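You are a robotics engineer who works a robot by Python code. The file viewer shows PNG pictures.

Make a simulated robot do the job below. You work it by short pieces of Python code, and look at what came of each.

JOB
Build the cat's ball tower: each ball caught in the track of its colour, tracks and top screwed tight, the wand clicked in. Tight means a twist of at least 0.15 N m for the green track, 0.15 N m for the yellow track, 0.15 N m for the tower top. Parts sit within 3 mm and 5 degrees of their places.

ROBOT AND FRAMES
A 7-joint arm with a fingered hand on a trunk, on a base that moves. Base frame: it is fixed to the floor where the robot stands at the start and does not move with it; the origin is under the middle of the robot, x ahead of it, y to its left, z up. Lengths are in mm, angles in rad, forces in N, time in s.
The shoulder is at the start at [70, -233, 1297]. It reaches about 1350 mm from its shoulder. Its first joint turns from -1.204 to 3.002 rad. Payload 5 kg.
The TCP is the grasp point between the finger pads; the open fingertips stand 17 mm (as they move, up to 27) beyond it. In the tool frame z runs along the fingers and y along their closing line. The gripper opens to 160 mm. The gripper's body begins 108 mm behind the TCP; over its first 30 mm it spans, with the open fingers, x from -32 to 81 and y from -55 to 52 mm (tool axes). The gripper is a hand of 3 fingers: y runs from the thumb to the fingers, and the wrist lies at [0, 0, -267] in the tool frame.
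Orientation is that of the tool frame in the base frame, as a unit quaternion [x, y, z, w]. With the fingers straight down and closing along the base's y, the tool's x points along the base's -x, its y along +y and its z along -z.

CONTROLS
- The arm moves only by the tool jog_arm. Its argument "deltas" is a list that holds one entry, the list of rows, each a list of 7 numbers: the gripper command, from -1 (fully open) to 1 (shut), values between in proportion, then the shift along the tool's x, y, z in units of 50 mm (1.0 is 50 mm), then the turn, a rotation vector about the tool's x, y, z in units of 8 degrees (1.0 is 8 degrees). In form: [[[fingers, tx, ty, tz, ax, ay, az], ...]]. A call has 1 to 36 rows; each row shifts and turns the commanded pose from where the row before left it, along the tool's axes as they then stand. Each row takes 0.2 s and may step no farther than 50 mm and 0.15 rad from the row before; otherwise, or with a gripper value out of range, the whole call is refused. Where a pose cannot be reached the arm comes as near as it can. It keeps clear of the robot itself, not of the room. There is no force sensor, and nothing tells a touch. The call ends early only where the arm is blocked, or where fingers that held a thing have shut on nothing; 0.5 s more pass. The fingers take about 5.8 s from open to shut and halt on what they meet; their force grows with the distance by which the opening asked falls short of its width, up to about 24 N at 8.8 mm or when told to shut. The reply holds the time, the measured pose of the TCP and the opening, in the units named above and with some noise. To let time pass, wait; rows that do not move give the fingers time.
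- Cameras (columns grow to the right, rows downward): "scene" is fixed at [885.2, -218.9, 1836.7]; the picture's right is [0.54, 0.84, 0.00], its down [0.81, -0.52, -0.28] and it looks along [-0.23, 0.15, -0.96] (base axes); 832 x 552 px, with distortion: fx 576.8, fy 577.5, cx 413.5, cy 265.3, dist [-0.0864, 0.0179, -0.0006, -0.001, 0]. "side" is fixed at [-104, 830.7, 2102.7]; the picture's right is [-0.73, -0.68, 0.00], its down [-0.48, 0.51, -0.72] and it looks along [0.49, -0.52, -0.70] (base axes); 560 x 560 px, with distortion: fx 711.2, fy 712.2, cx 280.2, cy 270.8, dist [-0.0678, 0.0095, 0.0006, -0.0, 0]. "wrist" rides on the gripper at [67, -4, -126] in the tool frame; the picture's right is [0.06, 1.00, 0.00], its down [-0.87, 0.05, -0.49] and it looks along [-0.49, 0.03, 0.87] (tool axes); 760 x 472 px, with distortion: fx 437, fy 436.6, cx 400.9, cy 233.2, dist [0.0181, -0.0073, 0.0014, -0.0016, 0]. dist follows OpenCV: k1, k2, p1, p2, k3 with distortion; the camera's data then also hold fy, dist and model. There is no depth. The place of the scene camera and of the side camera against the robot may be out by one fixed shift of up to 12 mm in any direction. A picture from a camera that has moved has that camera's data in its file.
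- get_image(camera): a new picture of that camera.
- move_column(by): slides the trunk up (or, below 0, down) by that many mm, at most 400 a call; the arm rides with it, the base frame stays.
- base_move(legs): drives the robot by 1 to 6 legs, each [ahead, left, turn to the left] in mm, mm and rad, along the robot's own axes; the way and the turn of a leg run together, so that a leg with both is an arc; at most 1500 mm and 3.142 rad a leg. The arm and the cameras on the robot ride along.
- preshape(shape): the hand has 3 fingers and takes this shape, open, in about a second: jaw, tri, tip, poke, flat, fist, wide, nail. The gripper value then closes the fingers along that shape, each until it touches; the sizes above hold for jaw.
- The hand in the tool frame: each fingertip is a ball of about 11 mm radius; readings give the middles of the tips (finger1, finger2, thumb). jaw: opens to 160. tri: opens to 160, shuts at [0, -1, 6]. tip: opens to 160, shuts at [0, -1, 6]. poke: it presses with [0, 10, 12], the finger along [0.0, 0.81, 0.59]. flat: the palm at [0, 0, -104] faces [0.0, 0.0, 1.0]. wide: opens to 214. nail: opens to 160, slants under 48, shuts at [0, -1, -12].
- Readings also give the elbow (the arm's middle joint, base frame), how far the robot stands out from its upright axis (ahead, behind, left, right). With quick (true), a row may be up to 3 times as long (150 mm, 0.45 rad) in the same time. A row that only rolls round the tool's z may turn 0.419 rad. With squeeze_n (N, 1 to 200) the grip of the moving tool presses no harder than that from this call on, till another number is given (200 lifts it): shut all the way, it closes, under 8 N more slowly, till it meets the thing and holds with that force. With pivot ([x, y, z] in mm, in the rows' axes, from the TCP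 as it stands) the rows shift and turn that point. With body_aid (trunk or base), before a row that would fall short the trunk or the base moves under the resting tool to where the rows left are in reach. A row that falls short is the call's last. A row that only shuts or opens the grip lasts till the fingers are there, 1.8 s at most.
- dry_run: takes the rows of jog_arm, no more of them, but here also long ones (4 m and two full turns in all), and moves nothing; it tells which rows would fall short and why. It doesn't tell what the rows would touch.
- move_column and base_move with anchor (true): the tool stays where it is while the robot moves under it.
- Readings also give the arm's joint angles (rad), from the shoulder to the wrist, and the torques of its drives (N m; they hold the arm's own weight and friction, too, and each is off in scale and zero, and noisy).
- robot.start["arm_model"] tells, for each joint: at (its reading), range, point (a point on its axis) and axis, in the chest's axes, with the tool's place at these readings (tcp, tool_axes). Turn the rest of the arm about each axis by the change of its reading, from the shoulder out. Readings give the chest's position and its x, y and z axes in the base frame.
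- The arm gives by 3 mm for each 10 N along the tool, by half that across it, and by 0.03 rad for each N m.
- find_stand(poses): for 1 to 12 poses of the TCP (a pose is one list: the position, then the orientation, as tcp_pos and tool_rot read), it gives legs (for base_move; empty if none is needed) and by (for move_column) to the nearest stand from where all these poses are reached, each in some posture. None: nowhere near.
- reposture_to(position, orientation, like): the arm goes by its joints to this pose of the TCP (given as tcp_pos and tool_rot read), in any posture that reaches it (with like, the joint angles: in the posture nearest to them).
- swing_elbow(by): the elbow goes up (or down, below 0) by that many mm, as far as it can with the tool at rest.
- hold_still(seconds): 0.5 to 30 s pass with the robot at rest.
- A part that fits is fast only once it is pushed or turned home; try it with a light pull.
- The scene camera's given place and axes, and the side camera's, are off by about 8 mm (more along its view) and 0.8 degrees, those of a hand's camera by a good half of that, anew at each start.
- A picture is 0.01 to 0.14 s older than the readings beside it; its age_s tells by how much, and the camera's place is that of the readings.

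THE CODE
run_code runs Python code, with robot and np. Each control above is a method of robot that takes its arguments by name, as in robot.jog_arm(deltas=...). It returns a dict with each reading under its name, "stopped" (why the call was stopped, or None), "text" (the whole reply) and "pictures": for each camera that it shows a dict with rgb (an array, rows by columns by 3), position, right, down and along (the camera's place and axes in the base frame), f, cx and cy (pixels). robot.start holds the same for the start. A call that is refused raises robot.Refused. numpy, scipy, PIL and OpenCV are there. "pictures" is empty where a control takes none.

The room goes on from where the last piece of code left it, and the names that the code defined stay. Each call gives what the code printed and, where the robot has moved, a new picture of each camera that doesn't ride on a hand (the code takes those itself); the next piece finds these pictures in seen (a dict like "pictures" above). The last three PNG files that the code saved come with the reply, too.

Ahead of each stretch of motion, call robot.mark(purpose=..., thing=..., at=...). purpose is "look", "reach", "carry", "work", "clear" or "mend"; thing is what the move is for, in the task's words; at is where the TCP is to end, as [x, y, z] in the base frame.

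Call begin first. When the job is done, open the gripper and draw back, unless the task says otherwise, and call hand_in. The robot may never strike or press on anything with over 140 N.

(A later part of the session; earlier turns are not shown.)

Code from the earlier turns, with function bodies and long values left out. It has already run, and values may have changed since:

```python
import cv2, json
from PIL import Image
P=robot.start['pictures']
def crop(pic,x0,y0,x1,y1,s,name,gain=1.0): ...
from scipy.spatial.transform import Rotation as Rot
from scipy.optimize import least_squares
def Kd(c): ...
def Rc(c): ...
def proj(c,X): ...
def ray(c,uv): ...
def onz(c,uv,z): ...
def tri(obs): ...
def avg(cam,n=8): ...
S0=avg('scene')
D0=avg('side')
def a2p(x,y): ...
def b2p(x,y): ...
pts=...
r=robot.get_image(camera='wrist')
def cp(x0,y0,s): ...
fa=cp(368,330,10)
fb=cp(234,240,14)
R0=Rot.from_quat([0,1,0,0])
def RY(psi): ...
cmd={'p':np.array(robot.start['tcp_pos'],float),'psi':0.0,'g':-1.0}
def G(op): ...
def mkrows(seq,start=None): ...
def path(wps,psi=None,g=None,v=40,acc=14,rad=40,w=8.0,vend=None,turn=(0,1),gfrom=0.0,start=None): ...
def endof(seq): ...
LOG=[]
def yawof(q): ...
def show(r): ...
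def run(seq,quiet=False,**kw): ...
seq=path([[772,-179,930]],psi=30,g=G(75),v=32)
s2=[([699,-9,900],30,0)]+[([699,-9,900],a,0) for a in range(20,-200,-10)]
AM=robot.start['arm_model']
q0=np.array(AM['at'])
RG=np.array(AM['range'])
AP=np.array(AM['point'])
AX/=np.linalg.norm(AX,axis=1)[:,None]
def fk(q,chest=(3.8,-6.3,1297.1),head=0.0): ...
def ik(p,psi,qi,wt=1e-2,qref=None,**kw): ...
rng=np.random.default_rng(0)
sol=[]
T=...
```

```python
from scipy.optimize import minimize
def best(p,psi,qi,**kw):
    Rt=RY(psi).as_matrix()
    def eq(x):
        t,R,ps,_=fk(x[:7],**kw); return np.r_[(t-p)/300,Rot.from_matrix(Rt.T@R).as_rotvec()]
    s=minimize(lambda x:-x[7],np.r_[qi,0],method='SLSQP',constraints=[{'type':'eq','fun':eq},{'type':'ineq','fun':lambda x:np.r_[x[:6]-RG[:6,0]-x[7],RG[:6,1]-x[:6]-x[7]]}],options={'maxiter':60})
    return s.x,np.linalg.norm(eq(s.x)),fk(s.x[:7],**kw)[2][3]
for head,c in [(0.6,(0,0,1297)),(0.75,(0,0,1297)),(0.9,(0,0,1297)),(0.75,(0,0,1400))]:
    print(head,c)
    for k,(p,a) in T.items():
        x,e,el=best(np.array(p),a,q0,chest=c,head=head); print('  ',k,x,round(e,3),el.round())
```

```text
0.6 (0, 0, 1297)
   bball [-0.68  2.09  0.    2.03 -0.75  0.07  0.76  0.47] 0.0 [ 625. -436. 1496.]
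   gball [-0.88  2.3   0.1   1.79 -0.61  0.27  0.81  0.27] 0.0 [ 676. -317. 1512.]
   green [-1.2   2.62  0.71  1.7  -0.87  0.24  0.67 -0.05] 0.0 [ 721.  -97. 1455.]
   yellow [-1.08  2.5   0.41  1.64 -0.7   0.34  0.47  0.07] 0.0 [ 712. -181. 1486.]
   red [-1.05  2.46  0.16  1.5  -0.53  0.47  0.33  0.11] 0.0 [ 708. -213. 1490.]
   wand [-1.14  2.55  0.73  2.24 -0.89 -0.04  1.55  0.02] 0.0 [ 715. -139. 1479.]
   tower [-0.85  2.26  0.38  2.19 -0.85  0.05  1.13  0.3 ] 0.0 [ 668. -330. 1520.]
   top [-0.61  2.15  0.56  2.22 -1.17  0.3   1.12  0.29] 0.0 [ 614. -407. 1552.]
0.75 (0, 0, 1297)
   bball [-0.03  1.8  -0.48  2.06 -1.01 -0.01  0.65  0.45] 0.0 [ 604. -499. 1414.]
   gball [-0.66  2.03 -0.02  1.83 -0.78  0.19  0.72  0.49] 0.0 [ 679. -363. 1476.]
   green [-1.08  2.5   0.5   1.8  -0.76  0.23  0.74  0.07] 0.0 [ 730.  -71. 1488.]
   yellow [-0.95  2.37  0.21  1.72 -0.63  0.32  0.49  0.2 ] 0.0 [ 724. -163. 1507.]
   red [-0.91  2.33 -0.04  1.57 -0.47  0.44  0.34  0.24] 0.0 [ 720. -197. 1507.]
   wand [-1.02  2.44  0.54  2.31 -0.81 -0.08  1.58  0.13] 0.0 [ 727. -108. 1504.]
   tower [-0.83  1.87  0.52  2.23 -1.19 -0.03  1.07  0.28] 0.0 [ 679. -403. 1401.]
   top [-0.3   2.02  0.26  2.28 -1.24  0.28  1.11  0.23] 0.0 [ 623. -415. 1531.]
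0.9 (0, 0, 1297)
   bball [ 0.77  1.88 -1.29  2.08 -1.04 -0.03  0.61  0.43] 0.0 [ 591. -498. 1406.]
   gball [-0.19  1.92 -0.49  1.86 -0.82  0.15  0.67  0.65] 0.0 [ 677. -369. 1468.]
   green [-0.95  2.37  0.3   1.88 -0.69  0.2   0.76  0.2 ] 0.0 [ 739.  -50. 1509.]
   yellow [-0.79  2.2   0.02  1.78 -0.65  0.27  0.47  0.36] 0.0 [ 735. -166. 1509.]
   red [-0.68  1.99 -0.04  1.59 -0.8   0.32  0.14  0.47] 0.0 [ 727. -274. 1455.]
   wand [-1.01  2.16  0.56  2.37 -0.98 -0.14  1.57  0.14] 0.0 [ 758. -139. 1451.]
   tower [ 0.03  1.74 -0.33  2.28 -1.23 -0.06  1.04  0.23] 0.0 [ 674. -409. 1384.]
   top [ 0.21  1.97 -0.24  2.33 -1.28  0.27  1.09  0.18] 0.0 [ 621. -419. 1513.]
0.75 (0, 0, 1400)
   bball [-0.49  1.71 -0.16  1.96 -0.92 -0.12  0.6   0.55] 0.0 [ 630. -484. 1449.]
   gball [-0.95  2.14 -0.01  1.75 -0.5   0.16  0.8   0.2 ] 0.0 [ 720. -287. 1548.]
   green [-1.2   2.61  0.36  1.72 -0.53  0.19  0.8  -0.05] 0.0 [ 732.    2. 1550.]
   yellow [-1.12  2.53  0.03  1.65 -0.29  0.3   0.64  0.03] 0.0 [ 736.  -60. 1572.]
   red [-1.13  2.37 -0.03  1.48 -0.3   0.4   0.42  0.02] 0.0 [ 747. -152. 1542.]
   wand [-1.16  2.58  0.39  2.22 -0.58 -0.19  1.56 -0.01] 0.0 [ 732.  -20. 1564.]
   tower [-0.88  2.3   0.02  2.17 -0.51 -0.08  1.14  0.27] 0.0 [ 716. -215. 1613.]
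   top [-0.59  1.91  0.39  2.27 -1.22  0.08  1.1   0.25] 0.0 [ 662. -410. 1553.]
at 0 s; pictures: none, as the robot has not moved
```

```python
qB=np.array([2.0,0.3,-2.2,1.9,-0.9,0.2,1.1])
for head,c,qi in [(0,(0,0,1297),qB),(0.41,(0,0,1297),qB),(0.6,(0,0,1180),q0),(0.8,(0,0,1200),q0),(0.9,(-60,0,1297),q0),(1.0,(-60,0,1297),q0),(1.05,(0,0,1297),q0),(0.8,(-100,60,1297),q0)]:
    print(head,c)
    for k,(p,a) in T.items():
        x,e,el=best(np.array(p),a,qi,chest=c,head=head); print('  ',k,x,round(e,3),el.round())
```

```text
0 (0, 0, 1297)
   bball [ 1.79  0.54 -2.17  1.72 -1.07  0.12  0.63  0.4 ] 0.0 [ 556. -489. 1388.]
   gball [ 1.75  0.34 -2.17  1.39 -1.07  0.26  0.54  0.4 ] 0.0 [ 601. -385. 1374.]
   green [ 1.67 -0.12 -2.    1.22 -1.19  0.25  0.32  0.28] 0.0 [ 618. -124. 1341.]
   yellow [ 1.73  0.02 -2.17  1.14 -1.07  0.38  0.13  0.39] 0.0 [ 624. -205. 1366.]
   red [ 1.67  0.09 -2.21  0.92 -1.11  0.45 -0.15  0.36] 0.0 [ 627. -248. 1335.]
   wand [ 1.82  0.03 -2.05  1.91 -1.04  0.08  1.32  0.43] 0.0 [ 615. -208. 1422.]
   tower [ 1.88  0.31 -2.14  1.86 -1.04  0.16  0.98  0.43] 0.0 [ 590. -368. 1447.]
   top [ 2.16  0.32 -2.14  1.9  -1.04  0.41  1.01  0.43] 0.0 [ 529. -370. 1585.]
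0.41 (0, 0, 1297)
   bball [ 1.88  1.11 -2.25  1.93 -1.15 -0.01  0.66  0.32] 0.0 [ 593. -524. 1363.]
   gball [ 1.82  0.91 -2.21  1.65 -1.11  0.12  0.6   0.35] 0.0 [ 652. -429. 1369.]
   green [ 1.78  0.37 -2.16  1.56 -1.06  0.21  0.55  0.41] 0.0 [ 703. -131. 1393.]
   yellow [ 1.78  0.58 -2.19  1.47 -1.09  0.22  0.25  0.38] 0.0 [ 703. -251. 1381.]
   red [ 1.75  0.7  -2.2   1.3  -1.1   0.27 -0.02  0.36] 0.0 [ 694. -315. 1361.]
   wand [ 1.82  0.48 -2.12  2.13 -1.08 -0.03  1.47  0.38] 0.0 [ 702. -193. 1410.]
   tower [ 1.93  0.83 -2.22  2.08 -1.12  0.04  1.06  0.34] 0.0 [ 658. -392. 1423.]
   top [ 2.28  0.81 -2.28  2.13 -1.18  0.31  1.09  0.28] 0.0 [ 603. -407. 1547.]
0.6 (0, 0, 1180)
   bball [-0.39  2.01  0.03  2.08 -1.04  0.18  0.73  0.43] 0.0 [ 571. -498. 1393.]
   gball [-0.72  2.13  0.31  1.82 -1.    0.29  0.7   0.43] 0.0 [ 636. -407. 1394.]
   green [-1.12  2.53  0.88  1.74 -1.09  0.3   0.63  0.03] 0.0 [ 712. -146. 1371.]
   yellow [-0.98  2.39  0.59  1.67 -0.99  0.38  0.37  0.17] 0.0 [ 694. -243. 1396.]
   red [-0.92  2.33  0.37  1.52 -0.9   0.47  0.15  0.23] 0.0 [ 683. -288. 1398.]
   wand [-1.03  2.44  0.93  2.29 -1.1   0.13  1.57  0.12] 0.0 [ 700. -204. 1397.]
   tower [-0.74  2.12  0.62  2.22 -1.17  0.2   1.12  0.29] 0.0 [ 638. -405. 1393.]
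   top [-0.35  2.27  0.46  2.18 -1.17  0.53  1.08  0.3 ] 0.0 [ 550. -405. 1523.]
0.8 (0, 0, 1200)
   bball [ 0.32  1.94 -0.71  2.13 -1.08  0.11  0.68  0.39] 0.0 [ 570. -502. 1382.]
   gball [-0.29  2.02 -0.23  1.89 -0.93  0.26  0.69  0.54] 0.0 [ 644. -390. 1423.]
   green [-0.95  2.36  0.58  1.86 -0.95  0.28  0.7   0.21] 0.0 [ 727. -122. 1421.]
   yellow [-0.78  2.19  0.31  1.76 -0.94  0.32  0.39  0.37] 0.0 [ 712. -237. 1419.]
   red [-0.68  2.1   0.12  1.59 -0.93  0.39  0.12  0.47] 0.0 [ 700. -298. 1403.]
   wand [-1.02  2.18  0.88  2.39 -1.2   0.05  1.6   0.13] 0.0 [ 740. -202. 1363.]
   tower [-0.31  1.89  0.17  2.29 -1.25  0.13  1.1   0.22] 0.0 [ 652. -414. 1369.]
   top [ 0.    2.14  0.07  2.27 -1.22  0.48  1.08  0.24] 0.0 [ 569. -413. 1511.]
0.9 (-60, 0, 1297)
   bball [ 0.34  1.89 -0.97  1.96 -0.91  0.07  0.58  0.56] 0.0 [ 565. -450. 1446.]
   gball [-0.36  1.92 -0.34  1.71 -0.82  0.24  0.61  0.65] 0.0 [ 634. -344. 1458.]
   green [-0.97  2.38  0.26  1.75 -0.66  0.29  0.69  0.18] 0.0 [ 679.  -40. 1506.]
   yellow [-0.85  2.27 -0.02  1.63 -0.56  0.39  0.45  0.3 ] 0.0 [ 679. -126. 1510.]
   red [-0.83  2.1  -0.07  1.43 -0.64  0.47  0.17  0.33] 0.0 [ 683. -209. 1466.]
   wand [-0.91  2.18  0.41  2.27 -0.89 -0.06  1.44  0.24] 0.0 [ 688. -150. 1479.]
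   tower [-0.16  1.83 -0.22  2.15 -1.1   0.02  0.95  0.36] 0.0 [ 621. -382. 1431.]
   top [ 0.08  2.06 -0.25  2.2  -1.15  0.31  0.98  0.32] 0.0 [ 558. -388. 1560.]
1.0 (-60, 0, 1297)
   bball [ 0.7   1.96 -1.33  1.97 -0.92  0.06  0.55  0.55] 0.0 [ 557. -446. 1443.]
   gball [ 0.01  1.91 -0.74  1.73 -0.81  0.23  0.59  0.66] 0.0 [ 633. -336. 1463.]
   green [-0.87  2.29  0.13  1.79 -0.64  0.27  0.69  0.28] 0.0 [ 686.  -35. 1513.]
   yellow [-0.7   2.05 -0.04  1.65 -0.76  0.31  0.33  0.45] 0.0 [ 690. -174. 1475.]
   red [-0.57  1.88 -0.13  1.42 -0.88  0.36  0.01  0.58] 0.0 [ 682. -254. 1423.]
   wand [-0.94  1.9   0.55  2.3  -1.13 -0.12  1.4   0.21] 0.0 [ 705. -201. 1393.]
   tower [ 0.41  1.84 -0.8   2.17 -1.13  0.    0.92  0.34] 0.0 [ 614. -385. 1423.]
   top [ 0.36  2.08 -0.54  2.22 -1.17  0.3   0.96  0.29] 0.0 [ 553. -389. 1552.]
1.05 (0, 0, 1297)
   bball [ 1.1   2.05 -1.63  2.09 -1.05 -0.04  0.55  0.42] 0.0 [ 574. -489. 1402.]
   gball [ 0.4   1.94 -1.1   1.88 -0.84  0.14  0.62  0.63] 0.0 [ 669. -366. 1464.]
   green [-0.79  2.21  0.11  1.94 -0.7   0.16  0.74  0.36] 0.0 [ 750.  -49. 1512.]
   yellow [-0.45  1.95 -0.2   1.81 -0.85  0.19  0.36  0.62] 0.0 [ 743. -213. 1466.]
   red [-0.2   1.9  -0.55  1.62 -0.8   0.3   0.11  0.66] 0.0 [ 726. -268. 1457.]
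   wand [-1.06  1.83  0.7   2.42 -1.23 -0.19  1.55  0.09] 0.0 [ 774. -186. 1357.]
   tower [ 1.02  1.85 -1.32  2.31 -1.27 -0.08  1.    0.2 ] 0.0 [ 659. -412. 1371.]
   top [ 0.69  2.04 -0.73  2.37 -1.32  0.27  1.04  0.15] 0.0 [ 609. -420. 1500.]
0.8 (-100, 60, 1297)
   bball [-0.09  1.91 -0.61  1.83 -0.82  0.17  0.51  0.65] 0.0 [ 524. -391. 1467.]
   gball [-0.63  1.92 -0.04  1.56 -0.87  0.29  0.48  0.52] 0.0 [ 587. -315. 1435.]
   green [-1.01  2.42  0.28  1.67 -0.65  0.34  0.59  0.14] 0.0 [ 634.  -27. 1500.]
   yellow [-0.94  2.35 -0.01  1.52 -0.48  0.48  0.41  0.21] 0.0 [ 631.  -83. 1505.]
   red [-0.99  2.25 -0.09  1.29 -0.45  0.61  0.21  0.17] 0.0 [ 640. -133. 1464.]
   wand [-0.86  2.25  0.29  2.22 -0.78 -0.01  1.31  0.3 ] 0.0 [ 622. -136. 1513.]
   tower [-0.37  1.92 -0.09  2.05 -1.    0.09  0.83  0.46] 0.0 [ 559. -345. 1464.]
   top [-0.07  2.13 -0.2   2.09 -1.05  0.35  0.86  0.42] 0.0 [ 491. -343. 1591.]
at 0 s; pictures: none, as the robot has not moved
```

```python
x,e,el=best(np.array([772,-179,950]),30,qB);qpre=x[:7];print(x,el)
for t in np.linspace(0,1,11):
    p,R,ps,_=fk(q0+(qpre-q0)*t);print(round(t,1),p.round(),R[:,2],ps[3].round())
# second table and wall
print(onz(D0,[(225,150),(412,178),(240,55),(420,55)],800))
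```

```text
[ 1.99  0.54 -2.2   1.79 -1.1   0.27  0.68  0.37] [ 533.56 -492.51 1483.96]
0.0 [ 638. -464. 1077.] [ 0.01 -0.01 -1.  ] [ 285. -633. 1632.]
0.1 [ 602. -569. 1079.] [ 0.08  0.07 -0.99] [ 179. -702. 1591.]
0.2 [ 567. -618. 1038.] [ 0.14  0.19 -0.97] [ 104. -753. 1512.]
0.3 [ 556. -607.  973.] [ 0.18  0.33 -0.93] [  75. -784. 1412.]
0.4 [ 573. -545.  910.] [ 0.17  0.47 -0.87] [  96. -795. 1314.]
0.5 [ 607. -448.  867.] [ 0.12  0.58 -0.81] [ 160. -785. 1237.]
0.6 [ 643. -337.  851.] [ 0.03  0.62 -0.78] [ 253. -756. 1200.]
0.7 [ 672. -239.  855.] [-0.07  0.59 -0.8 ] [ 357. -709. 1210.]
0.8 [ 696. -172.  870.] [-0.13  0.47 -0.87] [ 449. -648. 1268.]
0.9 [ 726. -151.  897.] [-0.11  0.26 -0.96] [ 512. -574. 1364.]
1.0 [ 772. -179.  950.] [ 0.  0. -1.] [ 534. -493. 1484.]
[[ 1317.81  -429.88   800.  ]
 [  795.35  -717.22   800.  ]
 [ 1739.29  -911.08   800.  ]
 [ 1234.36 -1389.83   800.  ]]
at 0 s; pictures: none, as the robot has not moved
```

```python
for i in range(3):
    c=robot.get_image(camera='wrist')['pictures']['wrist'];print(c['position'],c['right'].tolist(),c['along'].tolist())
robot.mark(purpose='reach',thing='blue ball',at=[772,-179,830])
r=robot.base_move(legs=[[-70,22,0.41]]);print(r['text'])
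W1=avg('wrist',4);print(W1['position']);Image.fromarray(W1['rgb']).save('c.png');r1=r
```

```text
[ 574.5 -472.1 1193.9] [-0.0612, 0.9982, 0.0027] [0.4907, 0.0324, -0.8707]
[ 574.5 -472.1 1193.9] [-0.0612, 0.9982, 0.0027] [0.4907, 0.0324, -0.8707]
[ 574.5 -472.1 1193.9] [-0.0612, 0.9982, 0.0027] [0.4907, 0.0324, -0.8707]
time: 1.7
tcp_pos: [704.0, -165.6, 1065.8]
tool_rot: [-0.204, 0.979, 0.001, -0.002]
finger_gap: 159.9
shape: jaw
fingertips: [[15.0, 89.5, 5.5], [-15.3, 89.9, 6.2], [-0.3, -91.8, 4.8]]
joint angles: [-0.49, 2.327, 0.293, 2.049, -0.974, 0.426, 0.915]
joint torques: [35.5, 24.36, 14.12, -7.75, -0.02, 0.23, 0.1]
elbow: [445.9, -457.0, 1628.5]
trunk travel left (down, up): [-687.0, 253.0]
robot x, y, heading: [-70.4, 9.5, 0.414]
stands out: [704.0, 280.0, 280.0, 745.0]
chest position: [-65.9, 1.6, 1296.3]
chest axes: [[0.9159, 0.4013, -0.0033], [-0.4013, 0.9159, 0.0056], [0.0053, -0.0037, 1.0]]
[ 643.3 -195.5 1192.9]
at 2 s; pictures: scene, side, c.png
```

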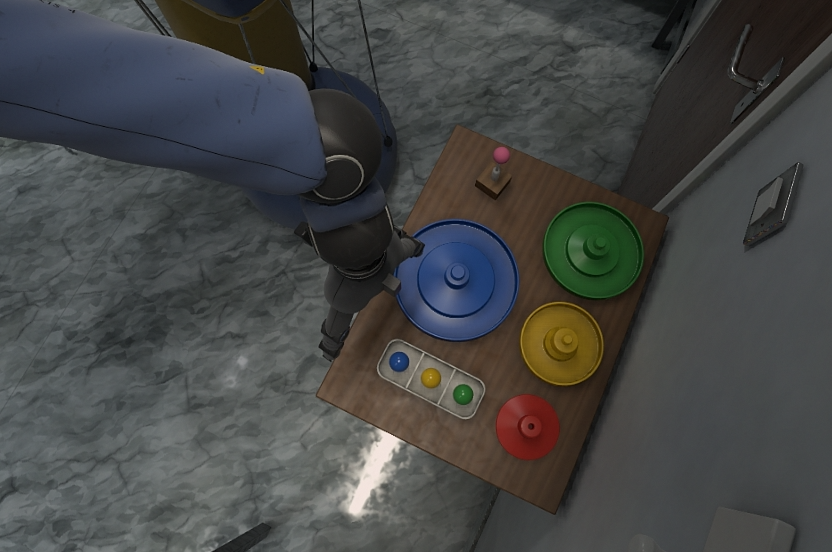

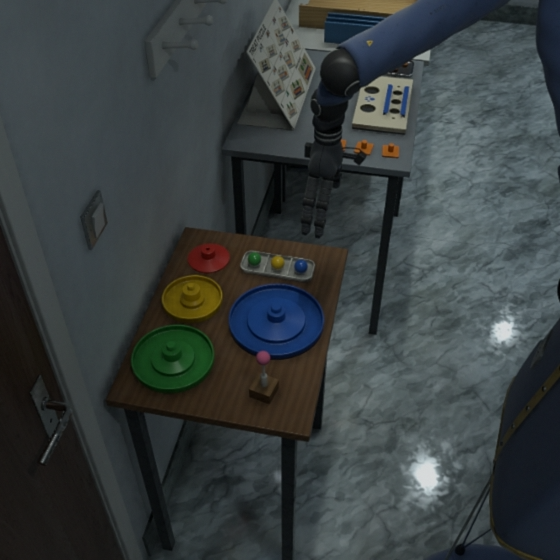

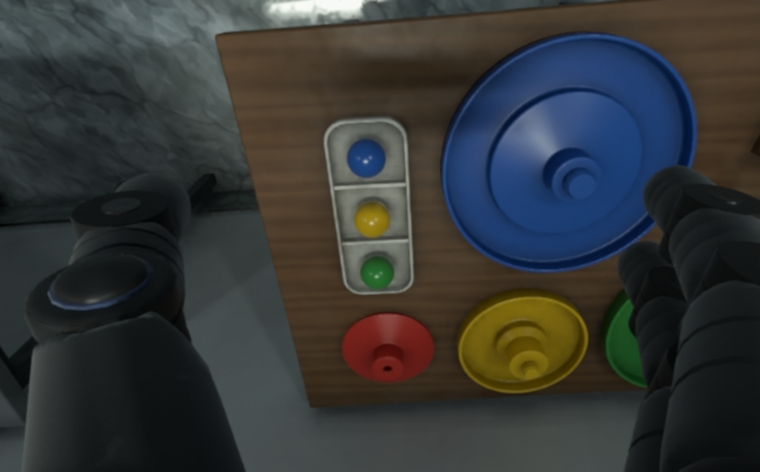

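```python
S1=seen['scene'];D1=seen['side']
r=robot.base_move(legs=[[0,0,0.58]],anchor=True);print(r['text'])
W2=avg('wrist',4);print(W2['position']);r2=r
for k,(a,b) in pts.items(): print(k,proj(W1,tri([(S0,a2p(*a)),(D0,b2p(*b))])[0]))
crop(W2,300,20,720,410,3,'c.png',1.4)
```

```text
time: 8.8
tcp_pos: [702.1, -162.3, 1068.1]
tool_rot: [-0.207, 0.978, 0.001, -0.001]
finger_gap: 159.9
shape: jaw
fingertips: [[15.0, 89.5, 5.5], [-15.3, 89.9, 6.2], [-0.3, -91.8, 4.8]]
joint angles: [0.599, 2.316, -0.932, 2.204, -1.061, 0.367, 0.773]
joint torques: [-0.68, 32.5, 14.43, -7.72, -0.23, 0.35, 0.05]
elbow: [425.7, -451.6, 1606.8]
trunk travel left (down, up): [-687.0, 253.0]
robot x, y, heading: [-71.7, 6.4, 0.992]
stands out: [357.0, 280.0, 280.0, 839.0]
chest position: [-65.0, 2.9, 1295.6]
chest axes: [[0.5441, 0.839, -0.0004], [-0.839, 0.5441, 0.0061], [0.0053, -0.0029, 1.0]]
[ 644.2 -194.9 1193. ]
bball [[349.36 147.55]]
yball [[356.44 211.44]]
gball [[363.02 267.07]]
pink [[926.88 166.48]]
bstud [[570.39 175.07]]
gstud [[706.05 353.  ]]
ystud [[520.68 369.45]]
rhole [[375.18 365.29]]
c1 [[762.9  375.76]]
c2 [[959.22 -40.12]]
wtop [[848.12 139.13]]
at 9 s; pictures: scene, side, c.png
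```

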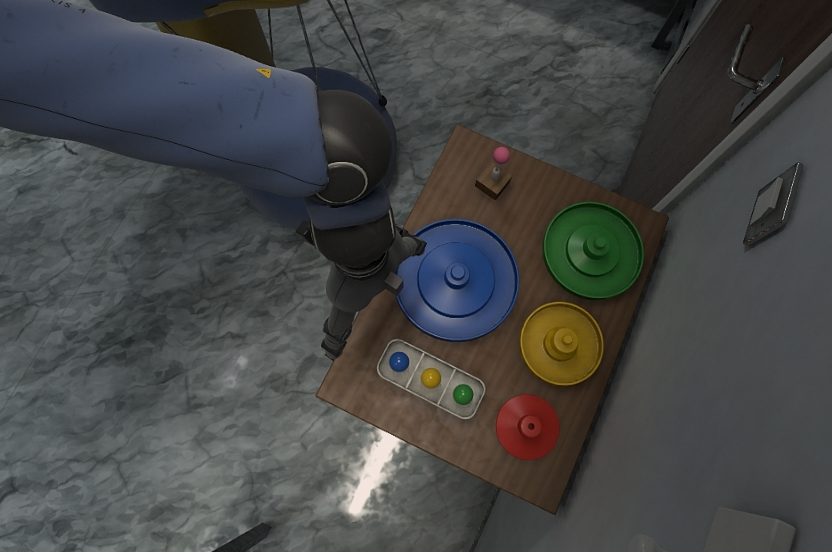

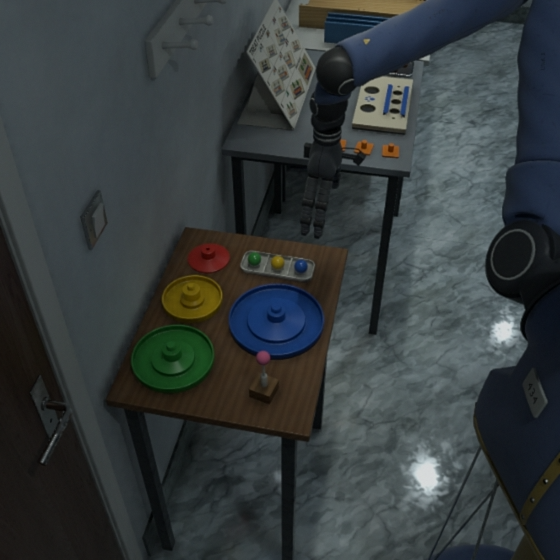

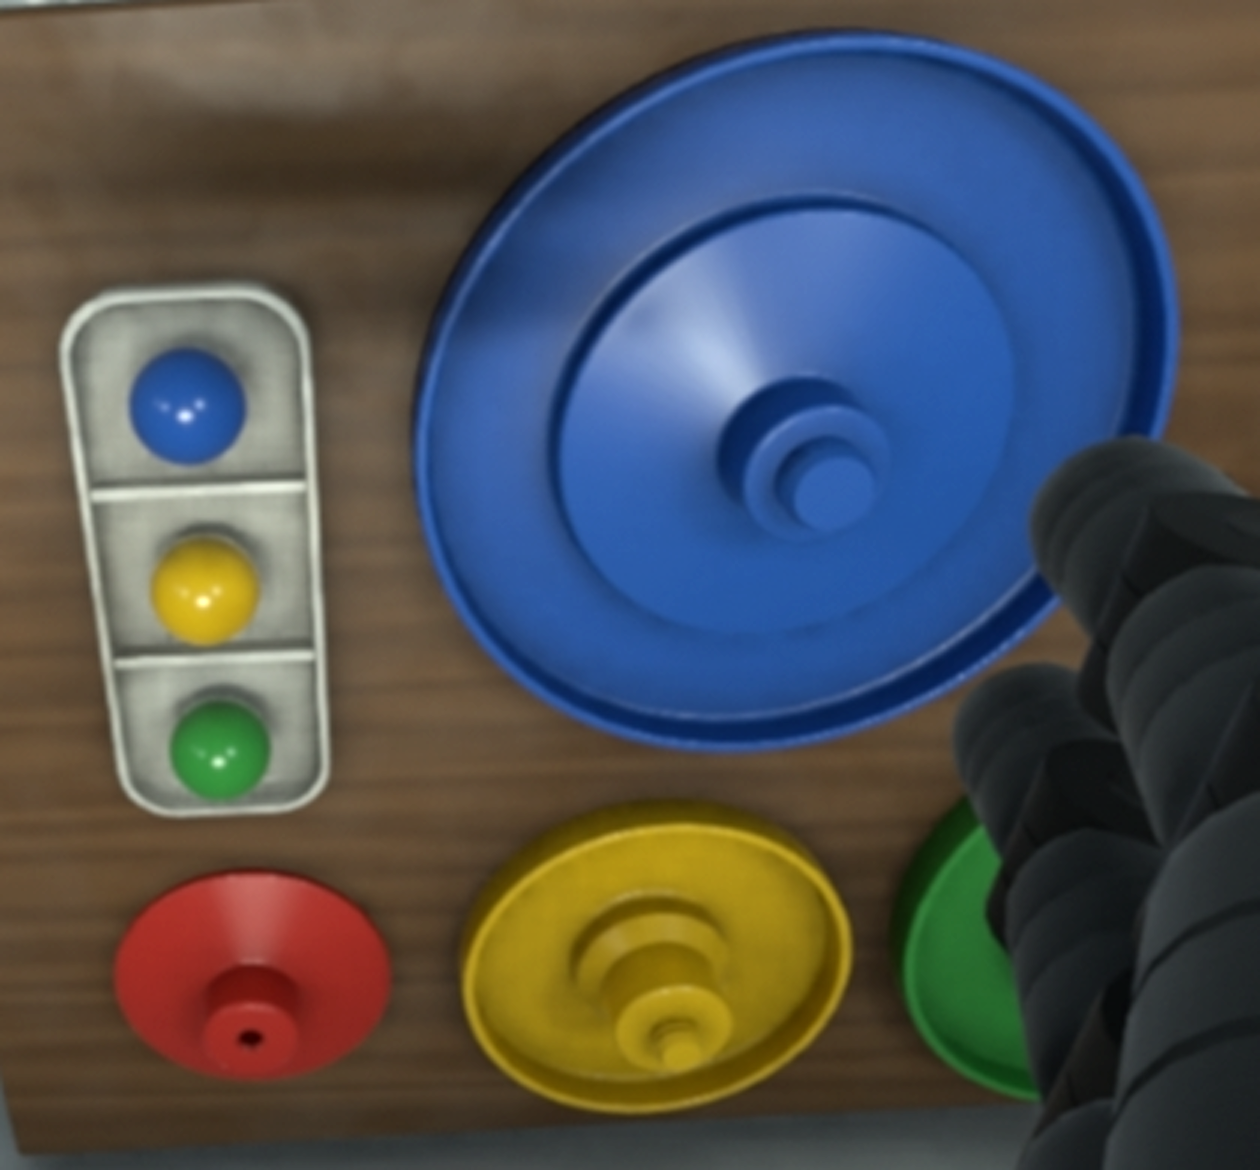

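```python
print(onz(W2,cp(300,20,3)(188,407),822),onz(W1,(366,158),822))
for W,r in [(P['wrist'],robot.start),(W1,r1),(W2,r2)]:
    Rt=Rot.from_quat(r['tool_rot']).as_matrix()
    print((Rt.T@(W['position']-np.array(r['tcp_pos']))),(Rt.T@Rc(W)).T.round(4).tolist(),yawof(r['tool_rot']))
cmd.update(p=np.array([703.6,-164.0,1067.0]),psi=23.9,g=-1.0)
seq=path([[765,-165,990],[774,-165,915]],psi=30,g=G(70),v=16,acc=8)
print(len(seq),robot.dry_run(deltas=[mkrows(seq)])['text'])
tour=[([774,-165,915],30,0),([774,-165,828],30,0),([774,-165,900],30,0),([745,-75,830],30,0),([745,-75,920],30,0),([794,250,920],60,0),([794,250,838],60,0),([794,250,920],60,0),([700,0,920],100,0),([700,0,880],100,0),([700,0,880],0,0),([700,0,880],-100,0),([700,0,880],-180,0),([700,0,950],-60,0),([880,-105,828],30,0),([902,90,838],90,0),([700,0,950],100,0),([987,-40,830],90,0),([700,0,1000],100,0),([576,170,1000],30,0),([576,170,850],30,0),([700,0,1050],30,0)]
t=robot.dry_run(deltas=[mkrows(tour[:14])])['text'];print(t)
t2=robot.dry_run(deltas=[mkrows(tour[14:])])['text'];print(t2)
r=run(seq);r3=r
W3=avg('wrist',4);print(W3['position']);Image.fromarray(W3['rgb']).save('c.png')
```

```text
[[ 775.07 -164.18  822.  ]] [[ 773.65 -161.91  822.  ]]
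[  67.8   -2.2 -127.3] [[0.0612, 0.9981, -0.0027], [-0.8692, 0.052, -0.4917], [-0.4907, 0.0324, 0.8707]] [ 0.  0. -0.]
[  68.04   -2.82 -126.87] [[0.0617, 0.9981, -0.0011], [-0.869, 0.0532, -0.492], [-0.491, 0.0313, 0.8706]] [23.54  0.25  0.07]
[  66.34   -6.05 -124.81] [[0.0629, 0.998, -0.0], [-0.8683, 0.0547, -0.4931], [-0.4921, 0.031, 0.87]] [23.9   0.14  0.09]
13 every row is in reach
fingertips at the last pose, as now bent (base frame): [[714.0, -93.0, 911.0], [740.0, -78.0, 911.0], [818.0, -243.0, 911.0]]
would fall short: row 12, 13, 14 (row 12: joint 7 at its end (1 is at the shoulder); short by 1.0 mm and 0.157 rad; another posture of the arm reaches the last pose; with body_aid the robot looks for a place from which the rows are in reach)
fingertips at the last pose, as now bent (base frame): [[769.0, 60.0, 946.0], [784.0, 34.0, 946.0], [619.0, -44.0, 947.0]]
every row is in reach
fingertips at the last pose, as now bent (base frame): [[640.0, 72.0, 1046.0], [666.0, 87.0, 1046.0], [744.0, -78.0, 1047.0]]
t 12.3 stop None tcp [772.8, -162.6, 915.1] cmd [ 774. -165.  915.] 30.0 ypr [30.02 -0.03 -0.11] gap 70.5
   tips [[16.3, 45.6, 5.9], [-15.9, 46.4, 6.1], [-0.2, -47.9, 5.6]] q [0.511, 2.086, -1.079, 2.032, -0.934, 0.183, 0.607] tau [5.31, 38.73, 14.98, -5.56, -0.03, 0.22, 0.1]
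[ 715.9 -199.8 1042. ]
at 12 s; pictures: scene, side, c.png
```

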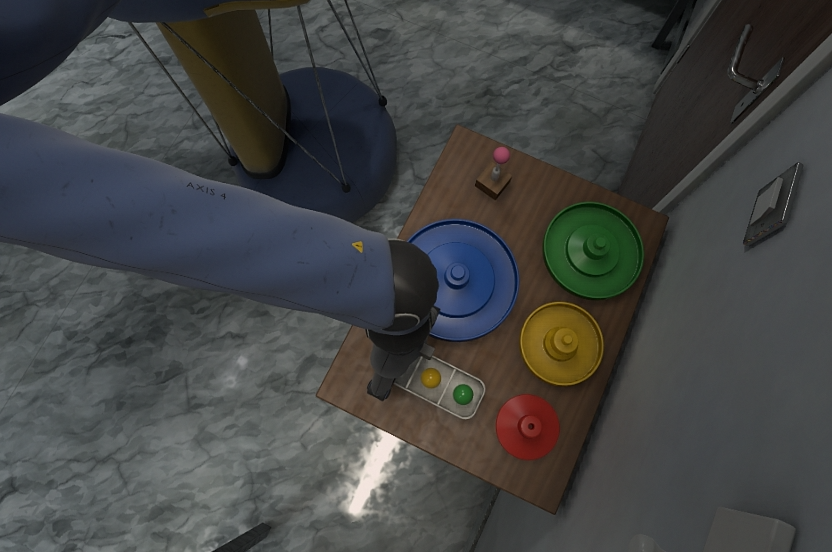

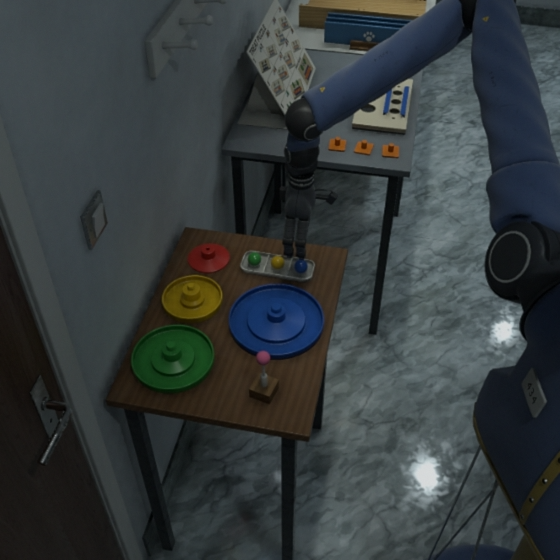

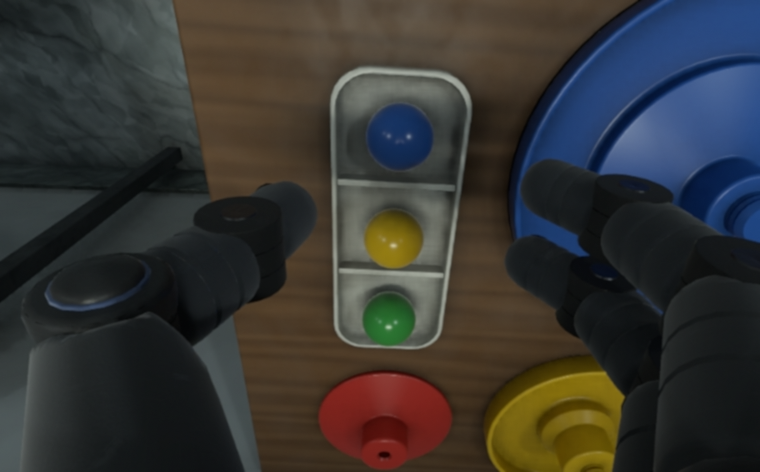

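```python
from scipy.ndimage import map_coordinates, gaussian_filter
MR=np.array([[0.0619,0.9981,-0.001],[-0.8688,0.0533,-0.4923],[-0.4913,0.0316,0.8704]]).T
u,s,vt=np.linalg.svd(MR);MR=u@vt;MP=np.array([67.2,-3.8,-126.2])
def camat(base,p,R):
    c=dict(base);c['position']=np.array(p);c['right'],c['down'],c['along']=R[:,0],R[:,1],R[:,2];return c
def imgf(c): return c['rgbf'] if 'rgbf' in c else c['rgb'].astype(np.float32)
def snap(c,uv,nr,k=3,minG=2,sign=0):
    im=imgf(c);ts=np.arange(-k-1,k+1.01,0.25)
    X=uv[:,None,:]+nr[:,None,:]*ts[None,:,None]
    pr=np.stack([map_coordinates(im[...,j],[X[...,1],X[...,0]],order=3,mode='nearest') for j in range(3)],-1)
    d=(pr[:,6:-2]-pr[:,2:-6]);g=np.linalg.norm(d,axis=2) if sign==0 else sign*d.sum(2)/1.73;tt=ts[4:-4]
    i=g.argmax(1);ok=(i>0)&(i<len(tt)-1)&(g.max(1)>minG)
    i=np.clip(i,1,len(tt)-2);n=np.arange(len(i));a,b,cc=g[n,i-1],g[n,i],g[n,i+1]
    t=tt[i]+0.25*0.5*(a-cc)/(a-2*b+cc-1e-9);out=uv+nr*t[:,None]
    ok&=(out[:,0]>2)&(out[:,1]>2)&(out[:,0]<im.shape[1]-3)&(out[:,1]<im.shape[0]-3)
    return out,ok
def sph_out(c,X,r,n=60):
    d=np.array(X)-c['position'];L=np.linalg.norm(d);d/=L;e1=np.cross(c['down'],d);e1/=np.linalg.norm(e1);e2=np.cross(d,e1)
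    th=np.arange(n)*2*np.pi/n;ta=np.tan(np.arcsin(r/L))
    return proj(c,c['position']+100*(d+ta*(np.cos(th)[:,None]*e1+np.sin(th)[:,None]*e2)))
def normals(uv):
    t=np.roll(uv,-1,0)-np.roll(uv,1,0);nr=np.c_[t[:,1],-t[:,0]];nr/=np.linalg.norm(nr,axis=1)[:,None]
    if np.mean(np.sum(nr*(uv-uv.mean(0)),1))<0: nr=-nr
    return nr
def fitball(c,uv,rp,arc=None,k=4):
    d=ray(c,uv)[0];al=rp/c['f']*(d@c['along'])**1.5
    for kk in (k,2,1.5):
        o=sph_out(c,c['position']+d*100,100*np.sin(al));e,ok=snap(c,o,normals(o),kk)
        if arc: ok&=((np.arange(60)*6-arc[0])%360)<=(arc[1]-arc[0])
        v=ray(c,e[ok])
        def f(x):
            dd=d+x[0]*c['right']+x[1]*c['down'];dd/=np.linalg.norm(dd);return (np.arccos(v@dd)-x[2])*c['f']
        s=least_squares(f,[0,0,al],loss='soft_l1',f_scale=0.3);d=d+s.x[0]*c['right']+s.x[1]*c['down'];d/=np.linalg.norm(d);al=s.x[2]
    return proj(c,c['position']+d*100)[0],al,np.median(np.abs(s.fun))
def overlay(c,curves,box,s,name,gain=1.4):
    x0,y0,x1,y1=box;im=np.clip(cv2.resize(imgf(c)[y0:y1,x0:x1],None,fx=s,fy=s,interpolation=cv2.INTER_CUBIC)*gain,0,255).astype(np.uint8).copy()
    for cu in curves:
        for p in np.atleast_2d(cu):
            if np.all(np.abs(p)<5000): cv2.circle(im,(int(round((p[0]-x0+.5)*s-.5)),int(round((p[1]-y0+.5)*s-.5))),1,(255,255,255),-1)
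    Image.fromarray(im).save(name)
OB={}
for nm,c,g in [('S0',S0,[(399,361,10),(430.5,377.6,10),(463,394,10)]),('D0',D0,[(300.5,265.7,6.5),(277.2,262,6.5),(254,258.5,6.5)]),('W1',W1,[(366,158,19),(372,218,18),(377,272,17)]),('W2',W2,[(362,155,19),(368,216,18),(373,269,17)]),('W3',W3,[(400,136,33),(394,239,29),(389,319,26)])]:
    for k,(x,y,rp) in zip(['bball','yball','gball'],g):
        uv,al,e=fitball(c,(x,y),rp,k=3);OB[nm,k]=(uv,al);print(nm,k,uv,round(18/np.sin(al),1),round(e,2))
WT=camat(W3,MP,MR)
overlay(W3,[sph_out(WT,t,11) for t in r3['fingertips']],(220,130,640,340),3,'a.png',2.5)
overlay(W2,[sph_out(WT,t,11) for t in r2['fingertips']],(60,120,760,340),2,'b.png',2.5)
```

```text
S0 bball [398.71 361.42] 1040.3 0.05
S0 yball [430.53 377.68] 1030.4 0.08
S0 gball [462.67 394.1 ] 1035.9 0.05
D0 bball [300.58 265.32] 1862.3 0.34
D0 yball [277.23 262.03] 1887.0 0.25
D0 gball [253.88 257.33] 1713.7 0.39
W1 bball [365.87 158.07] 415.7 0.06
W1 yball [371.7  219.45] 442.4 0.17
W1 gball [376.77 272.16] 477.9 0.22
W2 bball [362.05 155.2 ] 415.9 0.08
W2 yball [367.79 216.78] 443.1 0.2
W2 gball [372.9  269.63] 477.9 0.19
W3 bball [399.78 137.07] 248.2 0.18
W3 yball [393.36 238.93] 269.2 0.09
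W3 gball [388.47 319.03] 309.1 0.21
at 12 s; pictures: a.png, b.png
```

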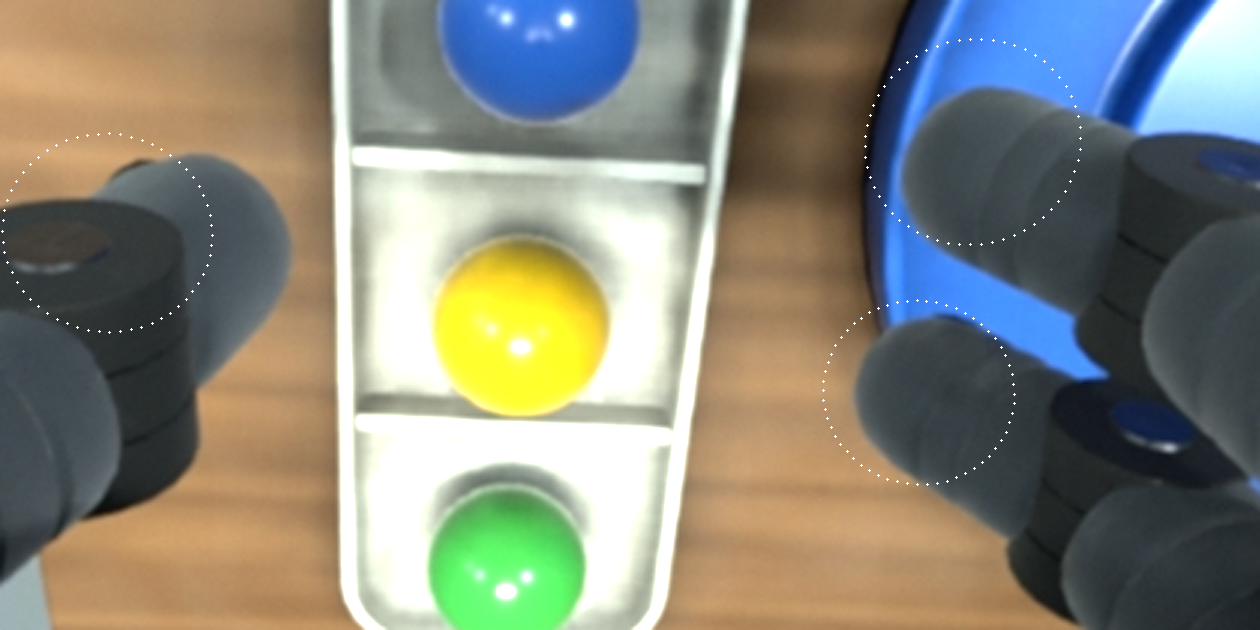

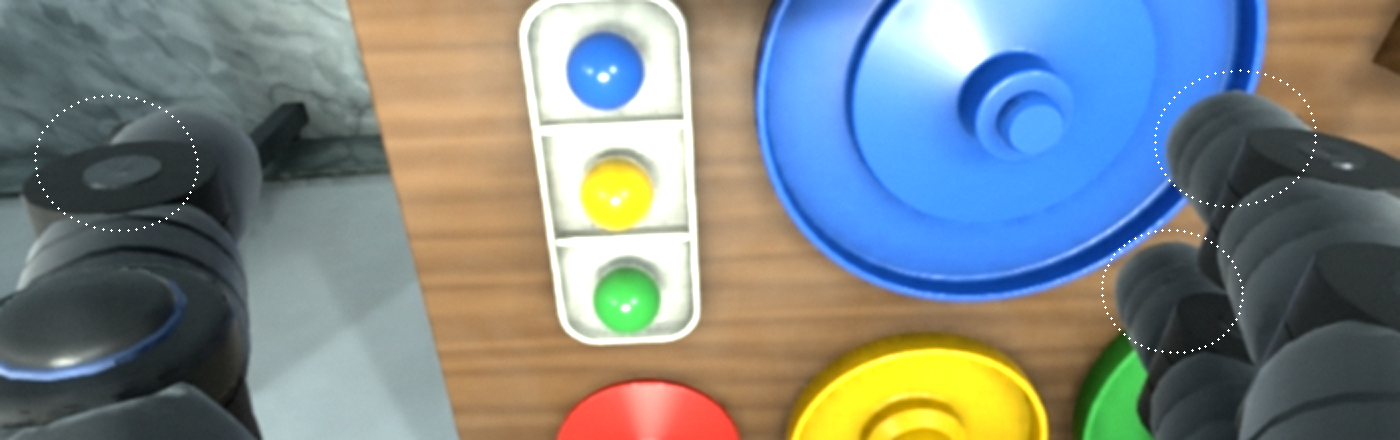

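```python
cur=[];TO=[]
for c,r,g in [(W3,r3,[(549,187,28,(120,290)),(532,263,26,(130,270)),(286,212,30,(250,390))]),(W2,r2,[(674,193,28,(140,280)),(646,266,25,(150,280)),(155,205,30,(260,370))]),(P['wrist'],robot.start,[(674,193,28,(140,280)),(646,266,25,(150,270)),(155,205,30,(260,370))])]:
    for i,(x,y,rp,arc) in enumerate(g):
        uv,al,e=fitball(c,(x,y),rp,arc=arc,k=4);L=np.linalg.norm(np.array(r['fingertips'][i])-MP)
        print(i,uv,proj(WT,r['fingertips'][i]),round(L*np.sin(al),2),round(e,2), MP+ray(WT,uv)[0]*L-r['fingertips'][i]);TO.append((np.array(r['fingertips'][i]),uv,al,i))
        if c is W3: cur.append(sph_out(c,c['position']+100*ray(c,uv)[0],100*np.sin(al)))
overlay(W3,cur,(220,130,640,340),3,'a.png',2.5)
overlay(W3,[],(300,50,640,472),3,'b.png',1.4)
overlay(W1,[],(200,20,720,420),3,'c.png',1.4)
```

```text
0 [550.23 188.19] [[542.94 177.17]] 9.39 0.18 [-2.83  2.42 -2.06]
1 [531.29 261.24] [[525.21 260.26]] 9.33 0.18 [ 0.15  2.   -0.68]
2 [283.85 213.28] [[256.17 207.31]] 10.82 0.26 [-2.4   8.67  1.36]
0 [677.87 195.59] [[675.49 189.04]] 10.05 0.26 [-1.73  0.75 -1.24]
1 [647.06 267.18] [[644.5  265.11]] 9.65 0.09 [-0.37  0.7  -0.73]
2 [148.65 213.5 ] [[119.5  201.32]] 12.96 0.27 [-5.05  7.25  1.96]
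0 [675.72 194.86] [[674.92 188.46]] 9.68 0.15 [-1.83  0.39 -1.02]
1 [646.85 266.93] [[642.77 262.14]] 9.7 0.14 [-1.05  1.14 -1.46]
2 [153.3  205.63] [[119.5  201.32]] 11.18 0.1 [-2.89  8.36  3.77]
at 12 s; pictures: a.png, b.png, c.png
```

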